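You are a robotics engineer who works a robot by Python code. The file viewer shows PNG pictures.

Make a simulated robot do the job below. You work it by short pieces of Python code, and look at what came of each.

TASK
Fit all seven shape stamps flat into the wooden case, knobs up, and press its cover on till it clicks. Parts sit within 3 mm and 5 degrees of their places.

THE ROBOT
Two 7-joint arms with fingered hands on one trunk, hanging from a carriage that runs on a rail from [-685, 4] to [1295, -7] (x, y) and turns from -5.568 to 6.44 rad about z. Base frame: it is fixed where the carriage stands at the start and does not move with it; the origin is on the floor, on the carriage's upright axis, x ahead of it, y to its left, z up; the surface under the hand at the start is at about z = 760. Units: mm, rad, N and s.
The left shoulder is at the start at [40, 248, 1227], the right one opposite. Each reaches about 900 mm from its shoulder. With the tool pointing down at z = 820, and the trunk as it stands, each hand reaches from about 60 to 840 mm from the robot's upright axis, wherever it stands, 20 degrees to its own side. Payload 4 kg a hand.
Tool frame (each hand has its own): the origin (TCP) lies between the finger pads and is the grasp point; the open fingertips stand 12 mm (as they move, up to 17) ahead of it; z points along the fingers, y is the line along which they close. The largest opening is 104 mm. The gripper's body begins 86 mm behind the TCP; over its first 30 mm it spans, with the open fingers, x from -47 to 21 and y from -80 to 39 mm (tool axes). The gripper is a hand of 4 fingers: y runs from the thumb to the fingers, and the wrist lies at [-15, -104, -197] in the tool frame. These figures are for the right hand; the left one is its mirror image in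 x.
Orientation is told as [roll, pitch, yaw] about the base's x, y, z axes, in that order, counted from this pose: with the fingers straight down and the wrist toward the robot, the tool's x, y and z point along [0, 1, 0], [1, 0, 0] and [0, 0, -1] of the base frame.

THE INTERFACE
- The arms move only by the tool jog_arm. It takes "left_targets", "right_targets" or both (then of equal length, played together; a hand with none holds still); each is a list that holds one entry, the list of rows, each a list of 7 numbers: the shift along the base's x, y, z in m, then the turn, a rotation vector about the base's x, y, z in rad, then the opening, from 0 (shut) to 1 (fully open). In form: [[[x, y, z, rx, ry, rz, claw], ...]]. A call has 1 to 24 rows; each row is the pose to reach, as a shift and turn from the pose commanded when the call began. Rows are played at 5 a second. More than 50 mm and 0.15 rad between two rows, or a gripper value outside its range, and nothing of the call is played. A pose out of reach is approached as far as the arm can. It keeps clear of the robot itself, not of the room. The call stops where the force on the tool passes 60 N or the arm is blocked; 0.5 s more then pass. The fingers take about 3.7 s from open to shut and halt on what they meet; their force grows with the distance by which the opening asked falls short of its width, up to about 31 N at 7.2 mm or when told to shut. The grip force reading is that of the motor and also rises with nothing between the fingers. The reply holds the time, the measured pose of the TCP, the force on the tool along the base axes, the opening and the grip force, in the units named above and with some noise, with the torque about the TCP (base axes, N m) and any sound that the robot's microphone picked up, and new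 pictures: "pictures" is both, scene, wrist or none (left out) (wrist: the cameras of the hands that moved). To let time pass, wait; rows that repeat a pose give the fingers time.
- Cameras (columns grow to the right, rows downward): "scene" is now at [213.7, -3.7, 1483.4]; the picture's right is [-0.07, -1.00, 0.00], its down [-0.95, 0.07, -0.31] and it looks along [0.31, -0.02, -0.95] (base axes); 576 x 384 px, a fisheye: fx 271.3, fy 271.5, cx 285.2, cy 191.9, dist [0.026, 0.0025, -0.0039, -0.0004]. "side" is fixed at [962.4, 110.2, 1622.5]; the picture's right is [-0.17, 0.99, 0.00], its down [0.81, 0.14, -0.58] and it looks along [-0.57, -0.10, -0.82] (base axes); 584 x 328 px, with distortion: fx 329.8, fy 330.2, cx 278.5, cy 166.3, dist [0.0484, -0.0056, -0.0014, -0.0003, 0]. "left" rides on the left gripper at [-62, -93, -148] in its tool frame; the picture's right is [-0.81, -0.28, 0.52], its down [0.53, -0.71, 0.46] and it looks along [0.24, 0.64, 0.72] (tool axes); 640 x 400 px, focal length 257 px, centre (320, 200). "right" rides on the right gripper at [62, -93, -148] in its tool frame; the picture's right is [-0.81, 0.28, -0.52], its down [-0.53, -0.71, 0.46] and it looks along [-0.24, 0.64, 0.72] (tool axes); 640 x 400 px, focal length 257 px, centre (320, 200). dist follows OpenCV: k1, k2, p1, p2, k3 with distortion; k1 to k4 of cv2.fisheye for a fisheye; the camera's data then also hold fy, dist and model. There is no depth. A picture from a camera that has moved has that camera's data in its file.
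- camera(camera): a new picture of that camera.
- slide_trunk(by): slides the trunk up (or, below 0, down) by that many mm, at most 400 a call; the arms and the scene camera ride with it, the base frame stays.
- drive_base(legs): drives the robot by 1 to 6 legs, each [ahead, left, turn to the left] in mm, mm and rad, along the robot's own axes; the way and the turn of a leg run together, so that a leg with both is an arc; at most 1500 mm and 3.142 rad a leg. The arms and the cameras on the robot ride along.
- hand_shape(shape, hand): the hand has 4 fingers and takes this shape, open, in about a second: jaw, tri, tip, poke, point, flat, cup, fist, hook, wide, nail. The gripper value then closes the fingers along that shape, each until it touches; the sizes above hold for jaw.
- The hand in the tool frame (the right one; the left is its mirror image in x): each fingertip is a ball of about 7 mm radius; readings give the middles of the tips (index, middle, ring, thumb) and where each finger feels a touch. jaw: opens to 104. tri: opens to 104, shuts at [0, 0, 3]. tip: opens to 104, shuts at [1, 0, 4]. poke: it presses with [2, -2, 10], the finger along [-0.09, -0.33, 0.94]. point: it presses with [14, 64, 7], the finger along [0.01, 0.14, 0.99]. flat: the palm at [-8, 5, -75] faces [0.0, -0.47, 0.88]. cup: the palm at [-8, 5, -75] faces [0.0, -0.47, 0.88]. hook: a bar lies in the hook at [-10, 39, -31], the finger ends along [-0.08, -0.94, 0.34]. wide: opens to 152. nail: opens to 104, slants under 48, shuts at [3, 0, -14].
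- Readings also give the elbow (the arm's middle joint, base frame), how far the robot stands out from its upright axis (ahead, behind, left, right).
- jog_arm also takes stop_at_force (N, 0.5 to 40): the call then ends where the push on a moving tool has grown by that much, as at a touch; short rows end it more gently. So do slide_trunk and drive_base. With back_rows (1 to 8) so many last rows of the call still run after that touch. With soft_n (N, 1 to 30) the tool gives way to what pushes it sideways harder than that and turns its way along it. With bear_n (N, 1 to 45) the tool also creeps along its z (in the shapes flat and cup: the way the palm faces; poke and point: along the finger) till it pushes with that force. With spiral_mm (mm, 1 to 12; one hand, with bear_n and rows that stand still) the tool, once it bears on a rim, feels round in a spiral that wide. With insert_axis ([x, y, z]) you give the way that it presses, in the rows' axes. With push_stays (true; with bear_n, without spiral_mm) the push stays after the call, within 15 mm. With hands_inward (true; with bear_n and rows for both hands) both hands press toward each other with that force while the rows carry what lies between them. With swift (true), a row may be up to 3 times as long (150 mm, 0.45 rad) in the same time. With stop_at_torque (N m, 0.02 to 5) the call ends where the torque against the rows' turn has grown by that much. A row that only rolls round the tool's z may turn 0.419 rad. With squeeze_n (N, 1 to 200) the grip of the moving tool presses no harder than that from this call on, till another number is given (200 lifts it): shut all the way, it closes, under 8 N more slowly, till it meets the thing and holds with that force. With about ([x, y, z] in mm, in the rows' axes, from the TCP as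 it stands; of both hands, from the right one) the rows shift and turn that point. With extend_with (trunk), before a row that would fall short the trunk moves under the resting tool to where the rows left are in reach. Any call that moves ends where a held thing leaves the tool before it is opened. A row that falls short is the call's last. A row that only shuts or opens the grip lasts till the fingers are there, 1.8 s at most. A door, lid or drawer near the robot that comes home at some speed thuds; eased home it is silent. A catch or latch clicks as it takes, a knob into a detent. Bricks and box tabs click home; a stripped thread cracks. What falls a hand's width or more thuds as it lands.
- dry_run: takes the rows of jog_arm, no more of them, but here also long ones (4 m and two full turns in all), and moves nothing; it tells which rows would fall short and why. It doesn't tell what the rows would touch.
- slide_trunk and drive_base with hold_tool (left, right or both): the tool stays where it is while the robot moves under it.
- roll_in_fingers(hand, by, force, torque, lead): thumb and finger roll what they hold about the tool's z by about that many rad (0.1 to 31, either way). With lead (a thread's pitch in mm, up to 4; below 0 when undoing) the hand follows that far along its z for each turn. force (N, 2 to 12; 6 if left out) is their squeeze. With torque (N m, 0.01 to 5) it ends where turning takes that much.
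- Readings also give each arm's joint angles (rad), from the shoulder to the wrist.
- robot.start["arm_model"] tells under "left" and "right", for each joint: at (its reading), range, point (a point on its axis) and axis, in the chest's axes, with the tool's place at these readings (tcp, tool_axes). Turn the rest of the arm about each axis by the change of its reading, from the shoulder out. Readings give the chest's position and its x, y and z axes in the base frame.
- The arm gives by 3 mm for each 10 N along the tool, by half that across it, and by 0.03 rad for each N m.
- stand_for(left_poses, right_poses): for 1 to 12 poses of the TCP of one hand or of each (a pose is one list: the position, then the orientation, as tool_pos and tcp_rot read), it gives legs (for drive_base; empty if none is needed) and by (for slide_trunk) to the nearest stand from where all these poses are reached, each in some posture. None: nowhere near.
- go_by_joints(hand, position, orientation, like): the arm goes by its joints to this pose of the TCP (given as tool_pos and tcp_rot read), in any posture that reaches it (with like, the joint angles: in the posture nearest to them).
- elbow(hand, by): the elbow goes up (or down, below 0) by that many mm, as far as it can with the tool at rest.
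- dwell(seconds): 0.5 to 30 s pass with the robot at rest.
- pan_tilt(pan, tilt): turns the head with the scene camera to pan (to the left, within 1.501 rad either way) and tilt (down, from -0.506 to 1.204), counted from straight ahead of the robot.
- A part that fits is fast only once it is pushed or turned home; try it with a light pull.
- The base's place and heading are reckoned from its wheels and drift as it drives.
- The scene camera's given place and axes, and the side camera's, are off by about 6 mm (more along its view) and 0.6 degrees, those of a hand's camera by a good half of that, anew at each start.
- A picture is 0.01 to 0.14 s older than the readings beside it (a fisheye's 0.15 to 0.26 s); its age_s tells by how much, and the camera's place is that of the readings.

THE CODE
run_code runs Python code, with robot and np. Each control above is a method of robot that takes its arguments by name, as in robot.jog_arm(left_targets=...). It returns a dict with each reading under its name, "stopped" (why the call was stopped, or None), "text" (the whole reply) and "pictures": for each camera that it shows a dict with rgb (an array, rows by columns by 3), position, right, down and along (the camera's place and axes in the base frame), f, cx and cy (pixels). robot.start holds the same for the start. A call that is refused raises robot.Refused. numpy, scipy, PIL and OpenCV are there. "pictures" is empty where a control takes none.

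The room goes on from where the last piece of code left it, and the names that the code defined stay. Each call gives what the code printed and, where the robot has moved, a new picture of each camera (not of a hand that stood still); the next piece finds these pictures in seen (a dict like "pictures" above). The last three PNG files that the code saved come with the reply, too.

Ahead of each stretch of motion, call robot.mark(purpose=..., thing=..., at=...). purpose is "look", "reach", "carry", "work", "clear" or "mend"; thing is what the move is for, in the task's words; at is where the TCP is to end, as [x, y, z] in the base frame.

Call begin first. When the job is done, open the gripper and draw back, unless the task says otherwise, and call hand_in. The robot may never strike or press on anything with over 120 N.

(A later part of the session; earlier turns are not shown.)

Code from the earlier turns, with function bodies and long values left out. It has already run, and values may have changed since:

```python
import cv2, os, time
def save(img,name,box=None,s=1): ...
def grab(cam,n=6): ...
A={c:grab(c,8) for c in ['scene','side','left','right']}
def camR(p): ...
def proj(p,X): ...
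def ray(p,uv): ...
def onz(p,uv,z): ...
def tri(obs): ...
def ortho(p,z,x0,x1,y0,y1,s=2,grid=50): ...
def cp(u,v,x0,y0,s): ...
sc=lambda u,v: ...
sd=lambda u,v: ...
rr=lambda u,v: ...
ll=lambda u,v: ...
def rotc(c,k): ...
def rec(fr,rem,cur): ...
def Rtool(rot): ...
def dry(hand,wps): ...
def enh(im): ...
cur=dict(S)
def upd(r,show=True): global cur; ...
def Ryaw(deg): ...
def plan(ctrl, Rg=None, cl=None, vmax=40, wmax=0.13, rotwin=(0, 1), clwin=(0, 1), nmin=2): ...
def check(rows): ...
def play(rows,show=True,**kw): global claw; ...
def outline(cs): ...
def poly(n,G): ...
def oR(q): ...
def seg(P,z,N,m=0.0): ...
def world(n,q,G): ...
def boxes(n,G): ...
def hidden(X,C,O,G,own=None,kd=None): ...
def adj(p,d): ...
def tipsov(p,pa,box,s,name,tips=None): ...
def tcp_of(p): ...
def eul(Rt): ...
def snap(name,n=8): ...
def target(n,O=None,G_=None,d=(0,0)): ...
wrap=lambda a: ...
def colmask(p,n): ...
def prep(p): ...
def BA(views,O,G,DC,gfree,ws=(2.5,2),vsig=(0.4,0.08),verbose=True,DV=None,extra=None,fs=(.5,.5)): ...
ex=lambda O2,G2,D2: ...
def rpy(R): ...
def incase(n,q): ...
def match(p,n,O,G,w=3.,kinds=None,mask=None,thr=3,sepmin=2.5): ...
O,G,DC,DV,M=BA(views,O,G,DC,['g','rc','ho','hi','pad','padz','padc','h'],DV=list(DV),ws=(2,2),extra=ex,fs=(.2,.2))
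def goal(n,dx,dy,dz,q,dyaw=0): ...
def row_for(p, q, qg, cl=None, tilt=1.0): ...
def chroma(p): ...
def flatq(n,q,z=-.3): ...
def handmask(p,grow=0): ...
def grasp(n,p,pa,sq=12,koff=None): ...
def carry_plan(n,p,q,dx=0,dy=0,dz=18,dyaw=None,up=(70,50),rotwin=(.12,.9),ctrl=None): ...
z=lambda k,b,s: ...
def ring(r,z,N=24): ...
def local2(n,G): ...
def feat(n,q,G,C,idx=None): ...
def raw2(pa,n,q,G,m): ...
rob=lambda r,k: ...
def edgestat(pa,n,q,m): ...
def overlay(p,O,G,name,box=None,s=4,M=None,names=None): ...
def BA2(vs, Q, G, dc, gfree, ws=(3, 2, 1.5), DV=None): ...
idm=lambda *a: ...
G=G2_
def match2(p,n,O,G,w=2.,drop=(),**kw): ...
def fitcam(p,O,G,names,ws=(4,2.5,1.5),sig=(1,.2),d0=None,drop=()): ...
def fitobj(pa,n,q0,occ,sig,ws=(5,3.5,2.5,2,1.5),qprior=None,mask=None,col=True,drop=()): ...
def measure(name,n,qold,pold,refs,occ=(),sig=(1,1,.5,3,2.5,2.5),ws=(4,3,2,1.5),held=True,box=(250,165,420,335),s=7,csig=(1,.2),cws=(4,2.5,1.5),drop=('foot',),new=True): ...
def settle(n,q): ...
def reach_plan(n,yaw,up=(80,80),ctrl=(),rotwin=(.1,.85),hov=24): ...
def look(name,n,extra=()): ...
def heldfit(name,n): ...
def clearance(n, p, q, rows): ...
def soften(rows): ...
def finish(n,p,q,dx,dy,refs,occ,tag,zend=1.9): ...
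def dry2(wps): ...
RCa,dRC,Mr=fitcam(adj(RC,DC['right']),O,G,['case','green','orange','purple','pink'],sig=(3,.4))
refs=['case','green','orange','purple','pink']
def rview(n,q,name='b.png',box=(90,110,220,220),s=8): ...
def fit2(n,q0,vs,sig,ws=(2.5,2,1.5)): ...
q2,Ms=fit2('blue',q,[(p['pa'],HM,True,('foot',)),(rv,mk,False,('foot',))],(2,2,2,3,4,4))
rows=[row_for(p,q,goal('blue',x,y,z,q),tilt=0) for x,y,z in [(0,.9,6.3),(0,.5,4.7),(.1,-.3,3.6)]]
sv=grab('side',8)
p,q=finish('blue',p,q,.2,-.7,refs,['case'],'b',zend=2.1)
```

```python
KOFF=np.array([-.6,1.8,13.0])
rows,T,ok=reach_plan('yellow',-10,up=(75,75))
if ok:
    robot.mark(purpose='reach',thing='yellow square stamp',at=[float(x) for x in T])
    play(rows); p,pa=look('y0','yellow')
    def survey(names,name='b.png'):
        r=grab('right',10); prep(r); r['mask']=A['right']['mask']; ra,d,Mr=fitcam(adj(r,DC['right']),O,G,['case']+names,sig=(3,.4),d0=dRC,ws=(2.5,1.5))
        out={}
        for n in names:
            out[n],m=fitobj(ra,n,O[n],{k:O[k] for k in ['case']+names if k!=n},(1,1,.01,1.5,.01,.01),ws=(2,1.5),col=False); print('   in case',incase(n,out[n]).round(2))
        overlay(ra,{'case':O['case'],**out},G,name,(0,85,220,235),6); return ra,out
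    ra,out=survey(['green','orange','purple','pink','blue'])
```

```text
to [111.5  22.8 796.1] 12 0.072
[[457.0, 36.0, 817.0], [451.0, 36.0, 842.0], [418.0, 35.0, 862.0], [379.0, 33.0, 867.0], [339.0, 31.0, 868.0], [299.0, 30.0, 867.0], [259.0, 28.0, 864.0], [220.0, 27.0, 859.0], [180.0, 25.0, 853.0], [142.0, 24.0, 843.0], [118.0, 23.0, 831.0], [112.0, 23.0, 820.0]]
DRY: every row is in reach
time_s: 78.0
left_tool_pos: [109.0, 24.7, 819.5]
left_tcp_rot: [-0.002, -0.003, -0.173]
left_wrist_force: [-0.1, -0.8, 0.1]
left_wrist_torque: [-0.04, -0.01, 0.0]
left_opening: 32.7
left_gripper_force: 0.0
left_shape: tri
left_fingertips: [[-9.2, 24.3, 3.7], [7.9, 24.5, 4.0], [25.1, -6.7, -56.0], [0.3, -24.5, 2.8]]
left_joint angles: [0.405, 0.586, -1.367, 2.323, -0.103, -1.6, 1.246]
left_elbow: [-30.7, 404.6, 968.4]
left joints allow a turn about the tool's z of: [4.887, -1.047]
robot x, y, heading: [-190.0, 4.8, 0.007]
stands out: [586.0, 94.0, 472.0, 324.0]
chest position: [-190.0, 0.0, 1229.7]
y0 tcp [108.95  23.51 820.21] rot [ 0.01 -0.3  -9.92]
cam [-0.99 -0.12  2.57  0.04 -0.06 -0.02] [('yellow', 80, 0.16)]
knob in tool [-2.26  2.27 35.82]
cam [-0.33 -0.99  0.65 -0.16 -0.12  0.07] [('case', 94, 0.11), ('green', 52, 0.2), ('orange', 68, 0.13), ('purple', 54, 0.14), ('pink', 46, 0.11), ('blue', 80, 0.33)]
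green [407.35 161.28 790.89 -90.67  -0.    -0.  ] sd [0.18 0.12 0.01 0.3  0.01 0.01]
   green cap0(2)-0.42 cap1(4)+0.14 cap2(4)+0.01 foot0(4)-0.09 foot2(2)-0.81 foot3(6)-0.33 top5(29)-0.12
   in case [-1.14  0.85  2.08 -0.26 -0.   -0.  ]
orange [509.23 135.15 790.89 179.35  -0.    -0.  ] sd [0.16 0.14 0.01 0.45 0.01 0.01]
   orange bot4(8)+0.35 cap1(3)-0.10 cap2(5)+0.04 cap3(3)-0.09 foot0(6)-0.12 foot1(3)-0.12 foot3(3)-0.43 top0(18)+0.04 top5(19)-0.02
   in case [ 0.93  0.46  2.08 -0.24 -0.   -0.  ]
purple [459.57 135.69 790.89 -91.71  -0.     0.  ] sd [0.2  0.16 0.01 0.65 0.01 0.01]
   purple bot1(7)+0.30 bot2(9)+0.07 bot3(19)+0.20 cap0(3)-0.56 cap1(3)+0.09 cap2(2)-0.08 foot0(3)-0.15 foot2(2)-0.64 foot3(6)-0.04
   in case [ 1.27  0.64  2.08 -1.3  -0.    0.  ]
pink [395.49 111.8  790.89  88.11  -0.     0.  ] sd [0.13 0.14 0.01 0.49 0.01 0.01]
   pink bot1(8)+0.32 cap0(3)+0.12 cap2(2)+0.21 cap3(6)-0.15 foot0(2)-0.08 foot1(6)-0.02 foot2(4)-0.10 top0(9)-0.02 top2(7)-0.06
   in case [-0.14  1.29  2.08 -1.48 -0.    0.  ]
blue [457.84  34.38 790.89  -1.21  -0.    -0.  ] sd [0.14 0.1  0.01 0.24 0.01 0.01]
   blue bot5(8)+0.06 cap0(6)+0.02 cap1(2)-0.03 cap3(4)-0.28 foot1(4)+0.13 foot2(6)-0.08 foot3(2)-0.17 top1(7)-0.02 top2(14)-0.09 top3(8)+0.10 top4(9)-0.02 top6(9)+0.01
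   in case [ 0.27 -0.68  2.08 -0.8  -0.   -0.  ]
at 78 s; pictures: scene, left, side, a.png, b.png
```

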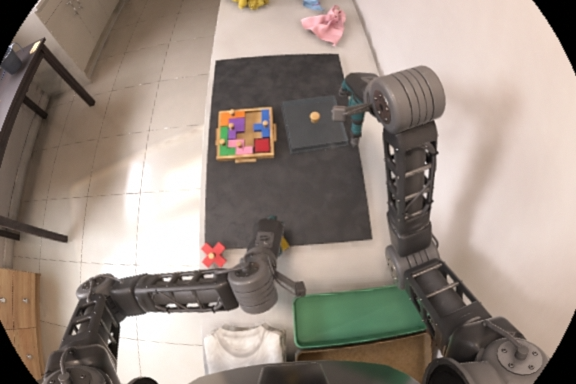

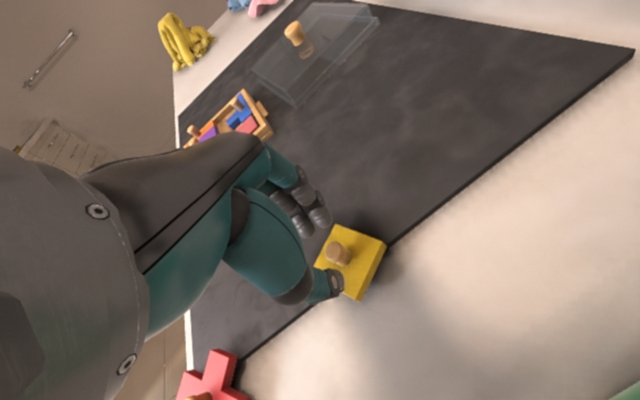

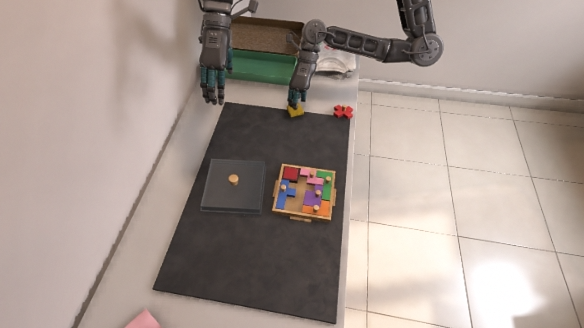

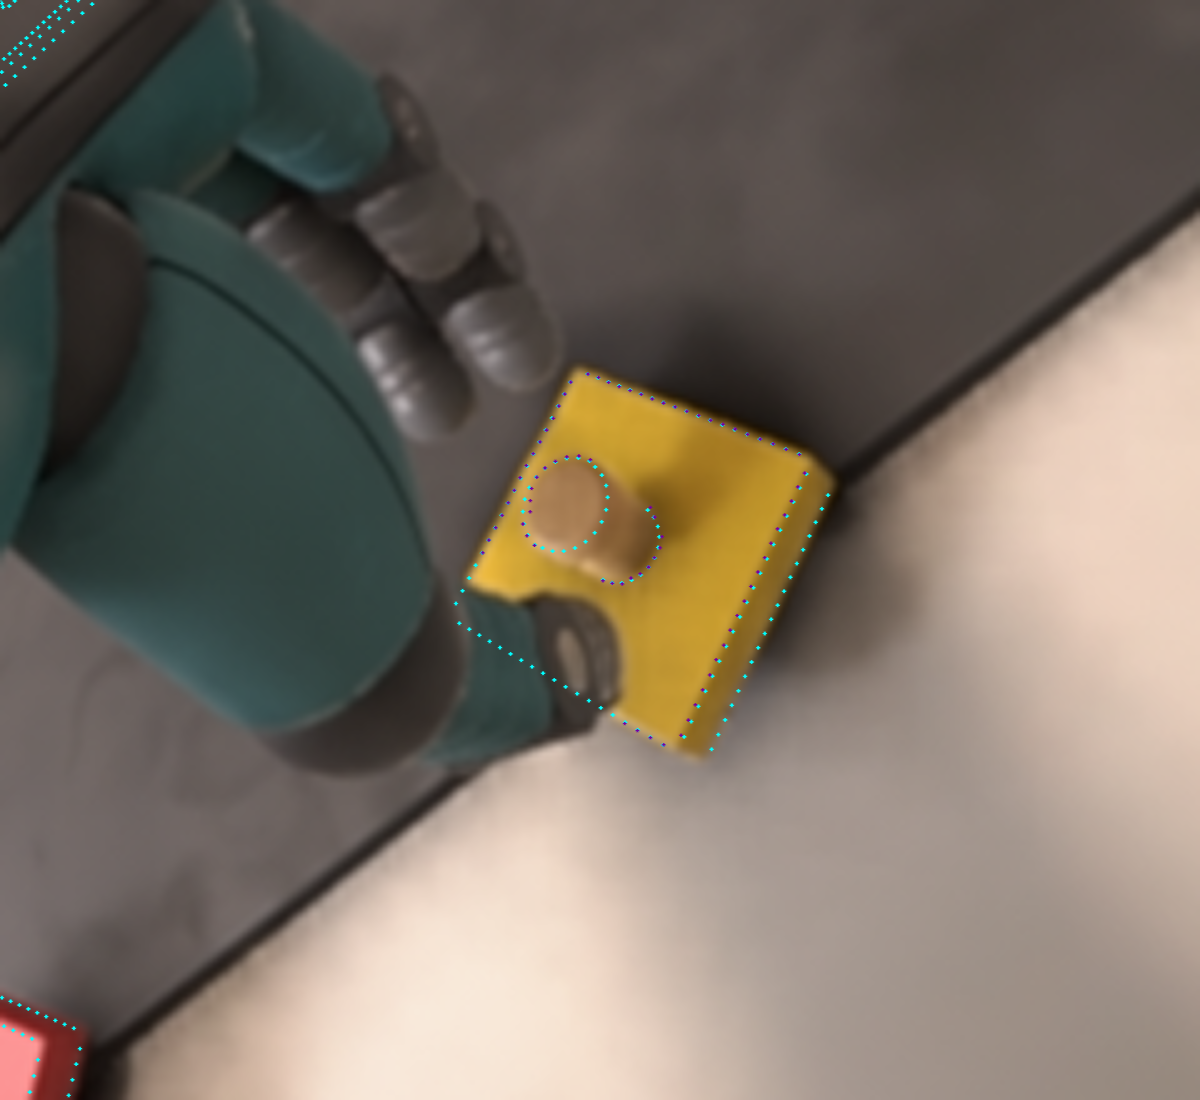

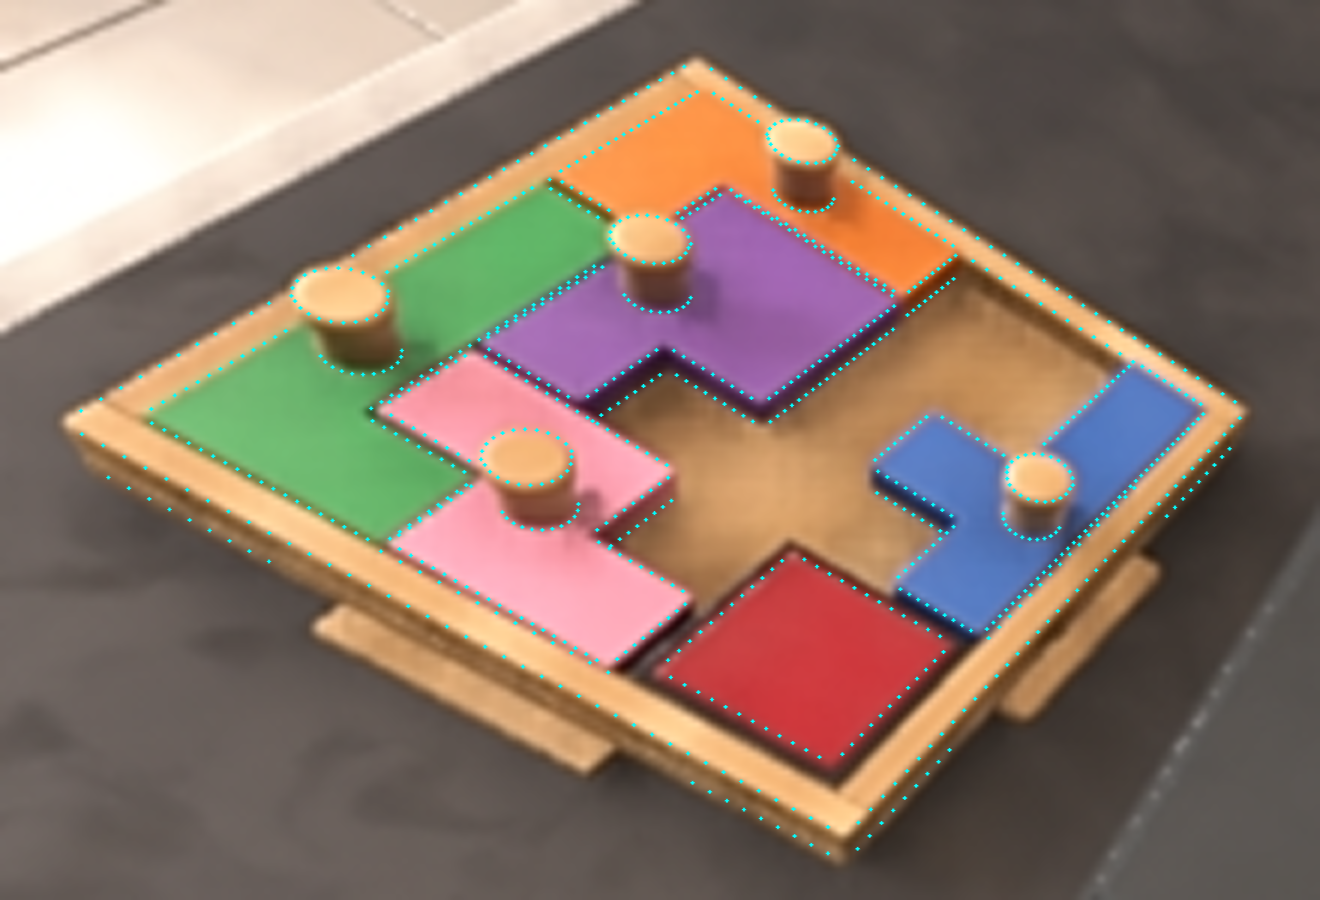

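```python
for n in out: O[n]=(O[n]+out[n])/2 if n!='blue' else .25*O[n]+.75*out[n]
grasp('yellow',p,pa,koff=np.array([-.7,1.6,13.0]))
p,q=heldfit('y1','yellow')
os.replace('a.png','c.png')
tg=target('yellow')
rows,T=carry_plan('yellow',p,q,dx=0,dy=0,dz=19,up=(70,45),ctrl=[tg[:3]+[-40,-5,100]],rotwin=(.17,.85)); rows=soften(rows)
if cur['left_gripper_force']>6 and 4<cur['left_opening']<15 and clearance('yellow',p,q,rows)>4 and check(rows):
    robot.mark(purpose='carry',thing='yellow square stamp',at=[float(T[0]),float(T[1]),float(T[2]-17)])
    play(rows)
    refs=['case','green','orange','purple','pink','blue']
    p,q=measure('y2','yellow',q,p,refs,sig=(1.5,1.5,1,5,3,3),ws=(6,4,3,2,1.5),csig=(2,.3),cws=(5,3.5,2.5,1.5))
    rv=rview('yellow',q)
```

```text
shift [  0.51  -1.67 -22.82]
time_s: 81.0
left_tool_pos: [113.2, 21.3, 797.6]
left_tcp_rot: [-0.002, -0.003, -0.173]
left_wrist_force: [-0.3, 0.3, -0.6]
left_mean force: [-0.1, 0.19, 0.27]
left_wrist_torque: [0.04, -0.01, -0.02]
left_opening: 6.8
left_gripper_force: 11.7
left_shape: tri
left_fingertips: [[-8.5, 9.7, 3.6], [9.0, 8.8, 3.7], [25.4, -7.4, -62.4], [-0.1, -10.2, 0.9]]
left_touch: [[-5.7, 5.2, 2.8], [4.2, 5.9, 3.8], -, [-1.2, -5.5, 2.5]]
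left_joint angles: [0.387, 0.586, -1.379, 2.264, -0.129, -1.543, 1.26]
left_elbow: [-37.5, 406.5, 964.3]
left joints allow a turn about the tool's z of: [4.887, -1.222]
robot x, y, heading: [-190.0, 4.8, 0.007]
stands out: [586.0, 94.0, 471.0, 324.0]
chest position: [-189.9, 0.0, 1229.6]
y1 tcp [111.54  22.09 798.33] rot [-0.01 -0.27 -9.91]
yellow [111.96  20.97 785.77  26.87  -0.03  -0.03] sd [0.25 0.13 0.41 0.47 0.54 0.59]
   yellow bot3(19)+0.10 cap0(5)-0.08 cap3(6)-0.34 top0(11)+0.23 top2(8)+0.18 top3(19)-0.61
in tool [-1.03  0.55 12.57] moved [-1.24 -0.9   2.66 -1.7  -0.14  0.17]
to [495.5  73.5 820.4] [ -0.   -0.3 -37.2] 13 0.064
[[112.0, 22.0, 812.0], [126.0, 24.0, 834.0], [162.0, 29.0, 850.0], [200.0, 34.0, 858.0], [240.0, 39.0, 863.0], [279.0, 44.0, 867.0], [318.0, 50.0, 868.0], [358.0, 55.0, 869.0], [398.0, 60.0, 867.0], [437.0, 65.0, 862.0], [475.0, 71.0, 851.0], [493.0, 73.0, 833.0], [495.0, 73.0, 820.0]]
clearance [106, 106, 113, 128, 105, 77, 59, 45, 39, 29, 19, 9, 9, 10, 7]
DRY: every row is in reach
time_s: 84.3
left_tool_pos: [495.1, 75.4, 818.8]
left_tcp_rot: [0.004, -0.001, -0.642]
left_wrist_force: [-0.6, 0.2, 0.3]
left_wrist_torque: [0.01, -0.03, 0.02]
left_opening: 6.7
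left_gripper_force: 11.8
left_shape: tri
left_fingertips: [[-8.5, 9.7, 3.6], [9.0, 8.8, 3.7], [24.9, -4.9, -66.0], [-0.1, -10.2, 0.9]]
left_touch: [[-5.3, 5.7, 3.4], [4.9, 5.3, 3.6], -, [-1.5, -4.2, 2.1]]
left_joint angles: [0.962, 0.316, -1.07, 1.042, 0.969, -0.855, -0.058]
left_elbow: [117.5, 324.6, 1058.2]
left joints allow a turn about the tool's z of: [0.698, -1.745]
robot x, y, heading: [-190.0, 4.8, 0.007]
stands out: [740.0, 94.0, 406.0, 324.0]
chest position: [-190.7, 0.0, 1227.7]
y2 tcp [497.95  72.85 818.12] rot [  0.3   -0.18 -36.84]
cam [ 1.25 -0.58 -1.25 -0.29 -0.07  0.16] [('case', 126, 0.29), ('green', 4, 0.12), ('orange', 63, 0.24), ('purple', 79, 0.36), ('pink', 40, 0.33), ('blue', 99, 0.18)]
predicted [ 0.79 -0.38 17.11  0.42  0.59 -0.08]
yellow [495.8   72.23 806.05   1.09   2.72   1.17] sd [0.24 0.1  0.49 0.45 0.69 1.12]
   yellow bot3(19)+0.00 cap0(5)+0.01 cap3(6)-0.15 top0(11)+0.04 top2(8)+0.02 top3(19)-0.05
in tool [-0.97  0.08 12.44] IN CASE [ 0.45 -0.06 17.24  1.5   2.72  1.17]
at 84 s; pictures: scene, left, side, c.png, a.png, b.png
```

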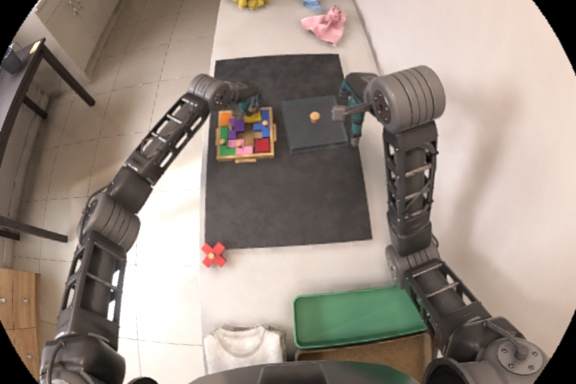

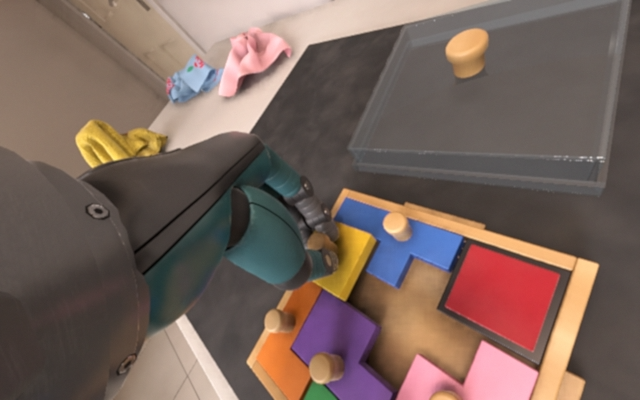

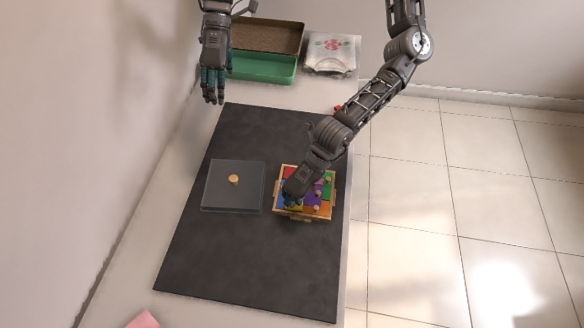

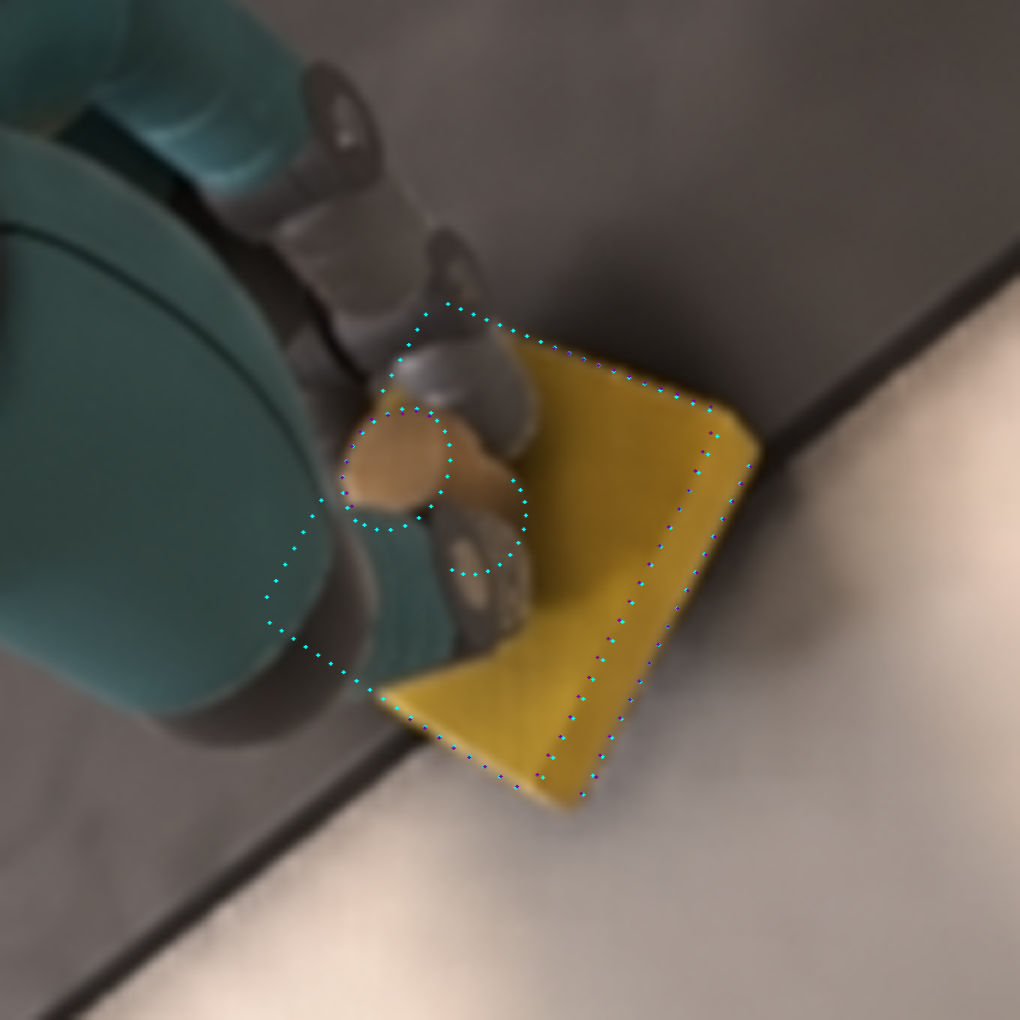

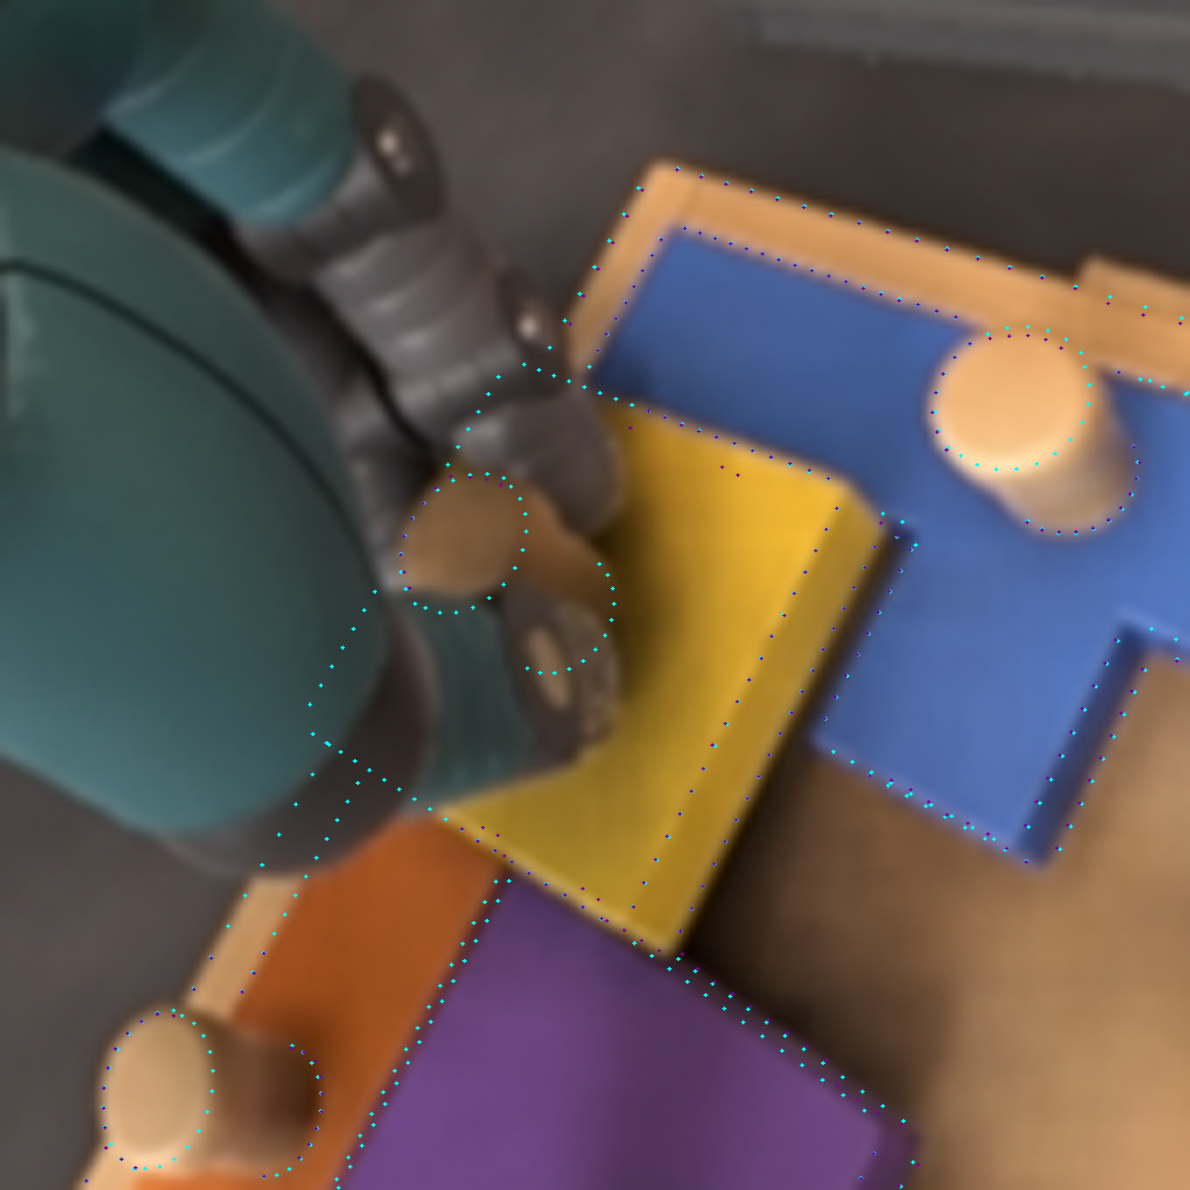

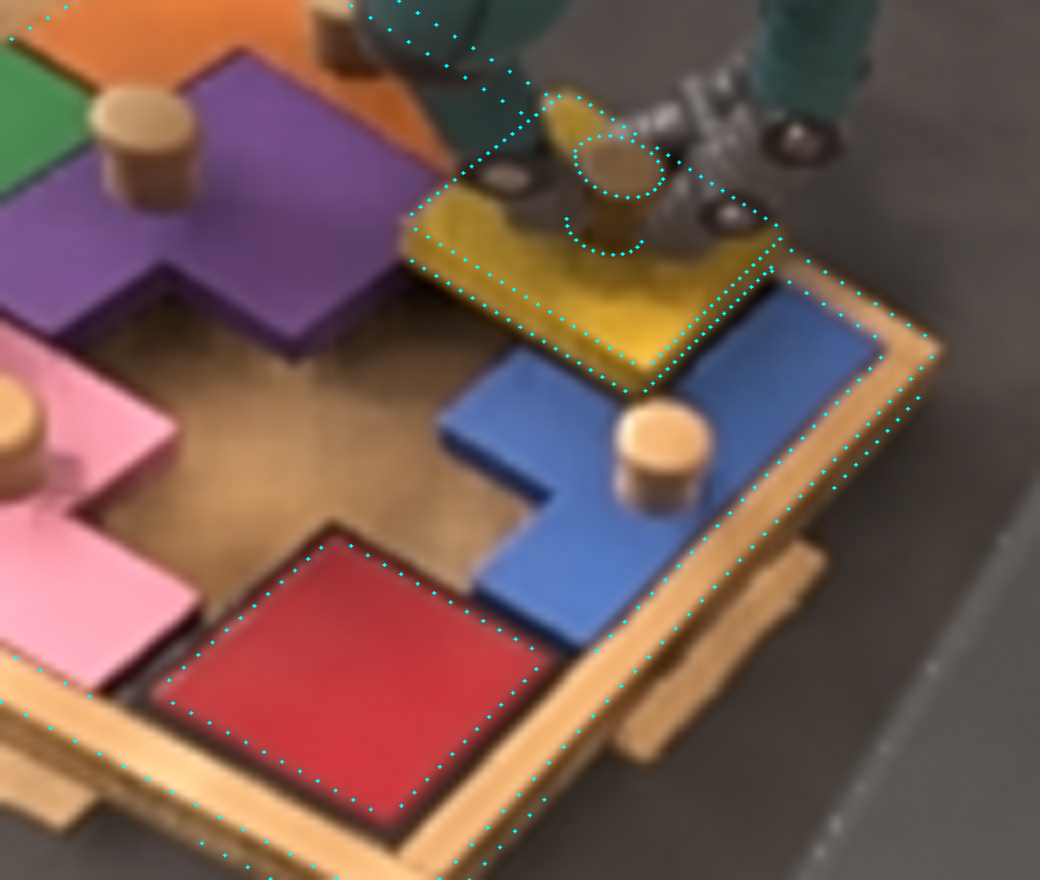

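```python
rows=[row_for(p,q,goal('yellow',.35,-.5,z,q,dyaw=-.3),tilt=.75) for z in (16,13.7,11.3,8.7,6)]
play(rows,stop_at_force=3.5)
p,q=measure('y3','yellow',q,p,refs,occ=['case','blue','purple','orange'],csig=(2,.3),sig=(.6,.6,.3,2,1.5,1.5),ws=(3,2,1.5))
rv=rview('yellow',q)
```

```text
time_s: 85.8
left_tool_pos: [494.7, 74.6, 808.7]
left_tcp_rot: [-0.019, -0.038, -0.672]
left_wrist_force: [0.0, 0.4, -0.9]
left_wrist_torque: [0.03, 0.03, -0.05]
left_opening: 6.7
left_gripper_force: 13.0
left_shape: tri
left_fingertips: [[-8.5, 9.7, 3.6], [9.0, 8.8, 3.7], [24.9, -4.9, -66.0], [-0.1, -10.2, 0.9]]
left_touch: [[-6.4, 5.9, 2.4], [4.8, 5.4, 4.1], -, [-1.8, -4.8, 2.5]]
left_joint angles: [0.934, 0.319, -1.049, 1.023, 1.025, -0.803, -0.143]
left_elbow: [114.3, 325.7, 1051.6]
left joints allow a turn about the tool's z of: [0.524, -1.745]
robot x, y, heading: [-190.0, 4.8, 0.007]
stands out: [739.0, 94.0, 407.0, 324.0]
chest position: [-190.8, 0.1, 1227.7]
y3 tcp [495.77  73.   808.69] rot [ -0.9   -2.25 -38.58]
cam [ 1.17 -0.56  0.84 -0.14 -0.04  0.13] [('case', 109, 0.25), ('green', 3, 0.04), ('orange', 58, 0.21), ('purple', 76, 0.32), ('pink', 41, 0.54), ('blue', 110, 0.24)]
predicted [-0.02 -1.25  6.48 -0.33  0.4   0.17]
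yellow [495.6   71.14 795.18  -0.32   0.3   -0.97] sd [0.21 0.1  0.25 0.61 0.66 0.93]
   yellow bot3(9)-0.06 cap0(5)-0.22 cap3(6)-0.63 top0(11)+0.03 top2(3)+0.01 top3(19)-0.02
in tool [-0.72  0.24 12.55] IN CASE [ 0.26 -1.15  6.37  0.09  0.3  -0.97]
at 86 s; pictures: scene, left, side, a.png, b.png
```

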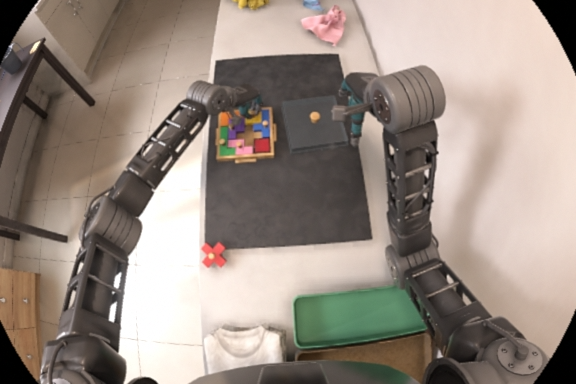

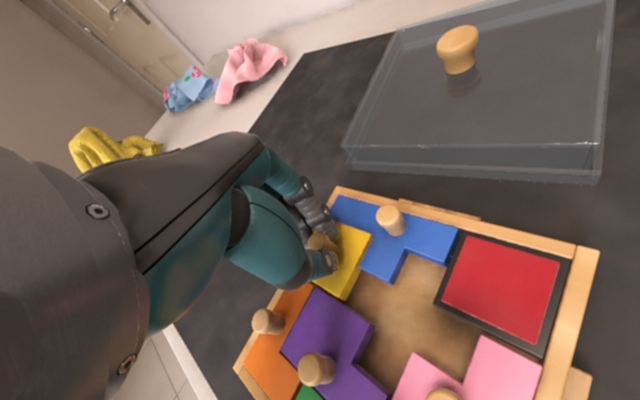

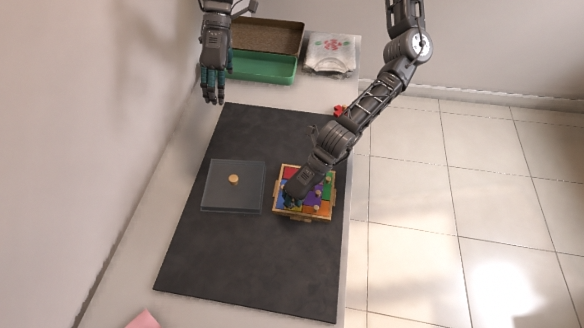

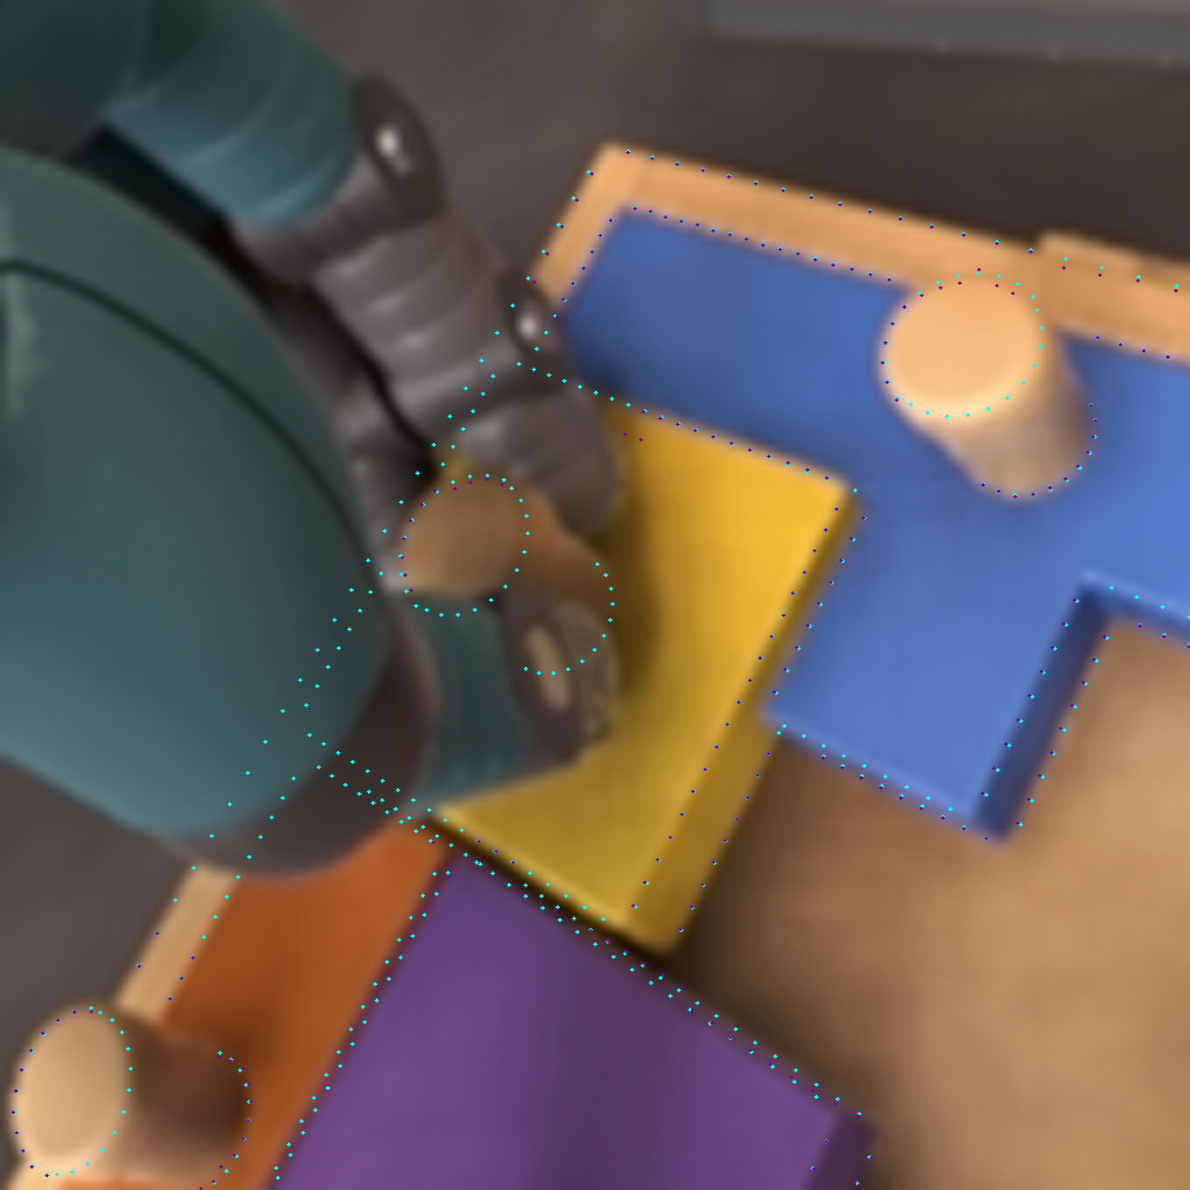

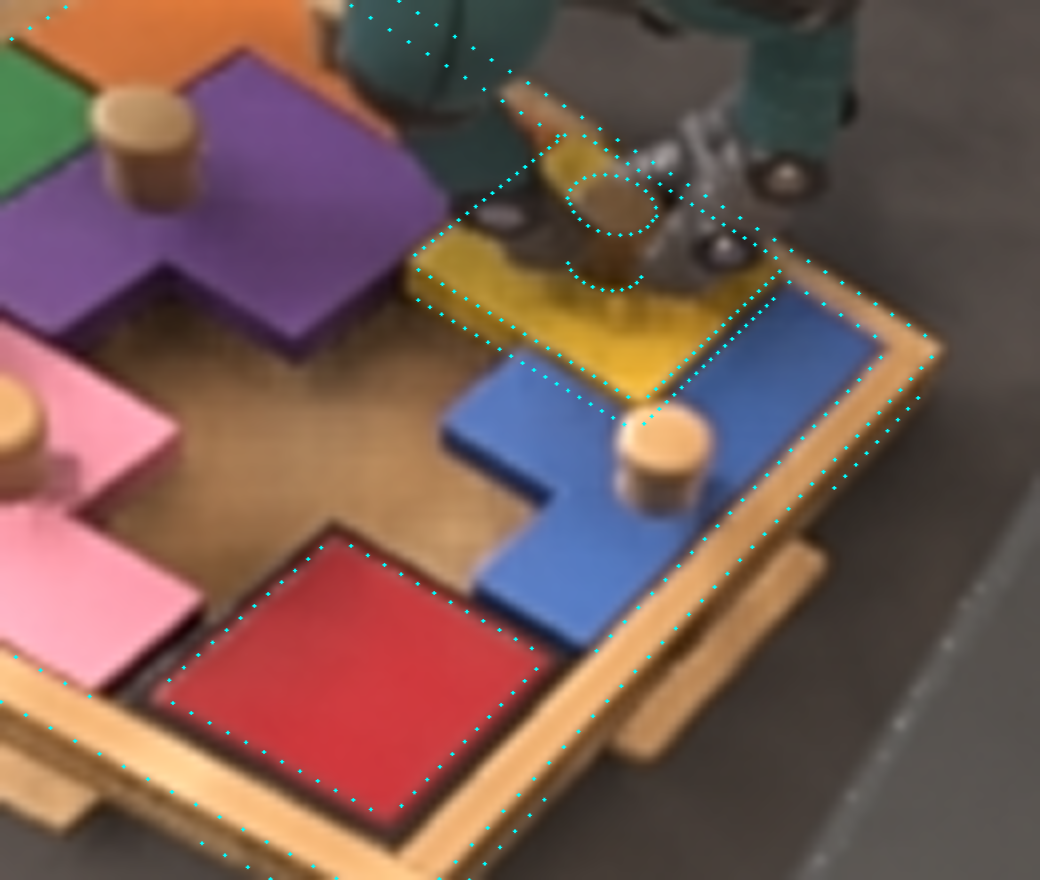

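```python
p,q=finish('yellow',p,q,.9,-.4,refs,['case','blue','purple','orange'],'y',zend=2.0)
rv=rview('yellow',q)
```

```text
time_s: 87.0
left_tool_pos: [496.0, 74.6, 804.9]
left_tcp_rot: [-0.016, -0.037, -0.681]
left_wrist_force: [-1.0, 0.4, 0.9]
left_wrist_torque: [-0.03, -0.03, 0.03]
left_opening: 6.3
left_gripper_force: 11.9
left_shape: tri
left_fingertips: [[-8.5, 9.7, 3.6], [9.0, 8.8, 3.7], [24.9, -4.9, -66.0], [0.6, -10.2, 1.6]]
left_touch: [[-5.8, 6.4, 2.4], [4.9, 4.5, 3.6], -, [-1.5, -5.8, 1.9]]
left_joint angles: [0.932, 0.314, -1.047, 1.005, 1.038, -0.796, -0.171]
left_elbow: [111.4, 320.7, 1053.7]
left joints allow a turn about the tool's z of: [0.524, -1.745]
robot x, y, heading: [-190.0, 4.8, 0.007]
stands out: [740.0, 94.0, 406.0, 324.0]
chest position: [-190.8, 0.2, 1227.7]
y4 tcp [495.76  73.56 803.96] rot [ -1.03  -2.31 -39.02]
cam [-0.03 -0.83  0.44 -0.15 -0.08  0.22] [('case', 108, 0.29), ('green', 3, 0.09), ('orange', 56, 0.22), ('purple', 77, 0.33), ('pink', 40, 0.54), ('blue', 126, 0.26)]
predicted [ 1.01 -0.06  2.76 -0.4   0.22 -0.99]
yellow [496.56  72.24 791.52  -0.85  -0.99  -1.93] sd [0.3  0.53 0.44 1.18 1.9  1.09]
   yellow bot3(10)-0.01 cap0(4)-0.06 cap3(6)+0.01 top3(18)+0.01
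in tool [-0.58  0.37 12.61] IN CASE [ 1.2  -0.04  2.7  -0.44 -0.99 -1.93]
opened 28.4 [-1.2, -0.7, 0.3]
y5 tcp [495.77  73.48 803.49] rot [ -1.04  -2.28 -39.03]
cam [-0.03 -0.85  0.4  -0.13 -0.09  0.2 ] [('case', 104, 0.26), ('green', 3, 0.07), ('orange', 56, 0.21), ('purple', 75, 0.34), ('pink', 41, 0.7), ('blue', 116, 0.3)]
predicted [ 1.2  -0.04  2.08 -0.44  0.    0.  ]
yellow [496.41  72.22 790.57  -0.86  -0.    -0.  ] sd [0.36 0.17 0.59 0.48 0.1  0.1 ]
   yellow bot3(10)-0.07 cap3(1)-0.04 foot1(4)+0.32 foot2(6)+0.37 top0(12)+0.00 top3(7)+0.15
in tool [-0.61  0.18 13.15] IN CASE [ 1.06 -0.07  1.76 -0.45 -0.   -0.  ]
at 88 s; pictures: scene, left, side, a.png, b.png
```

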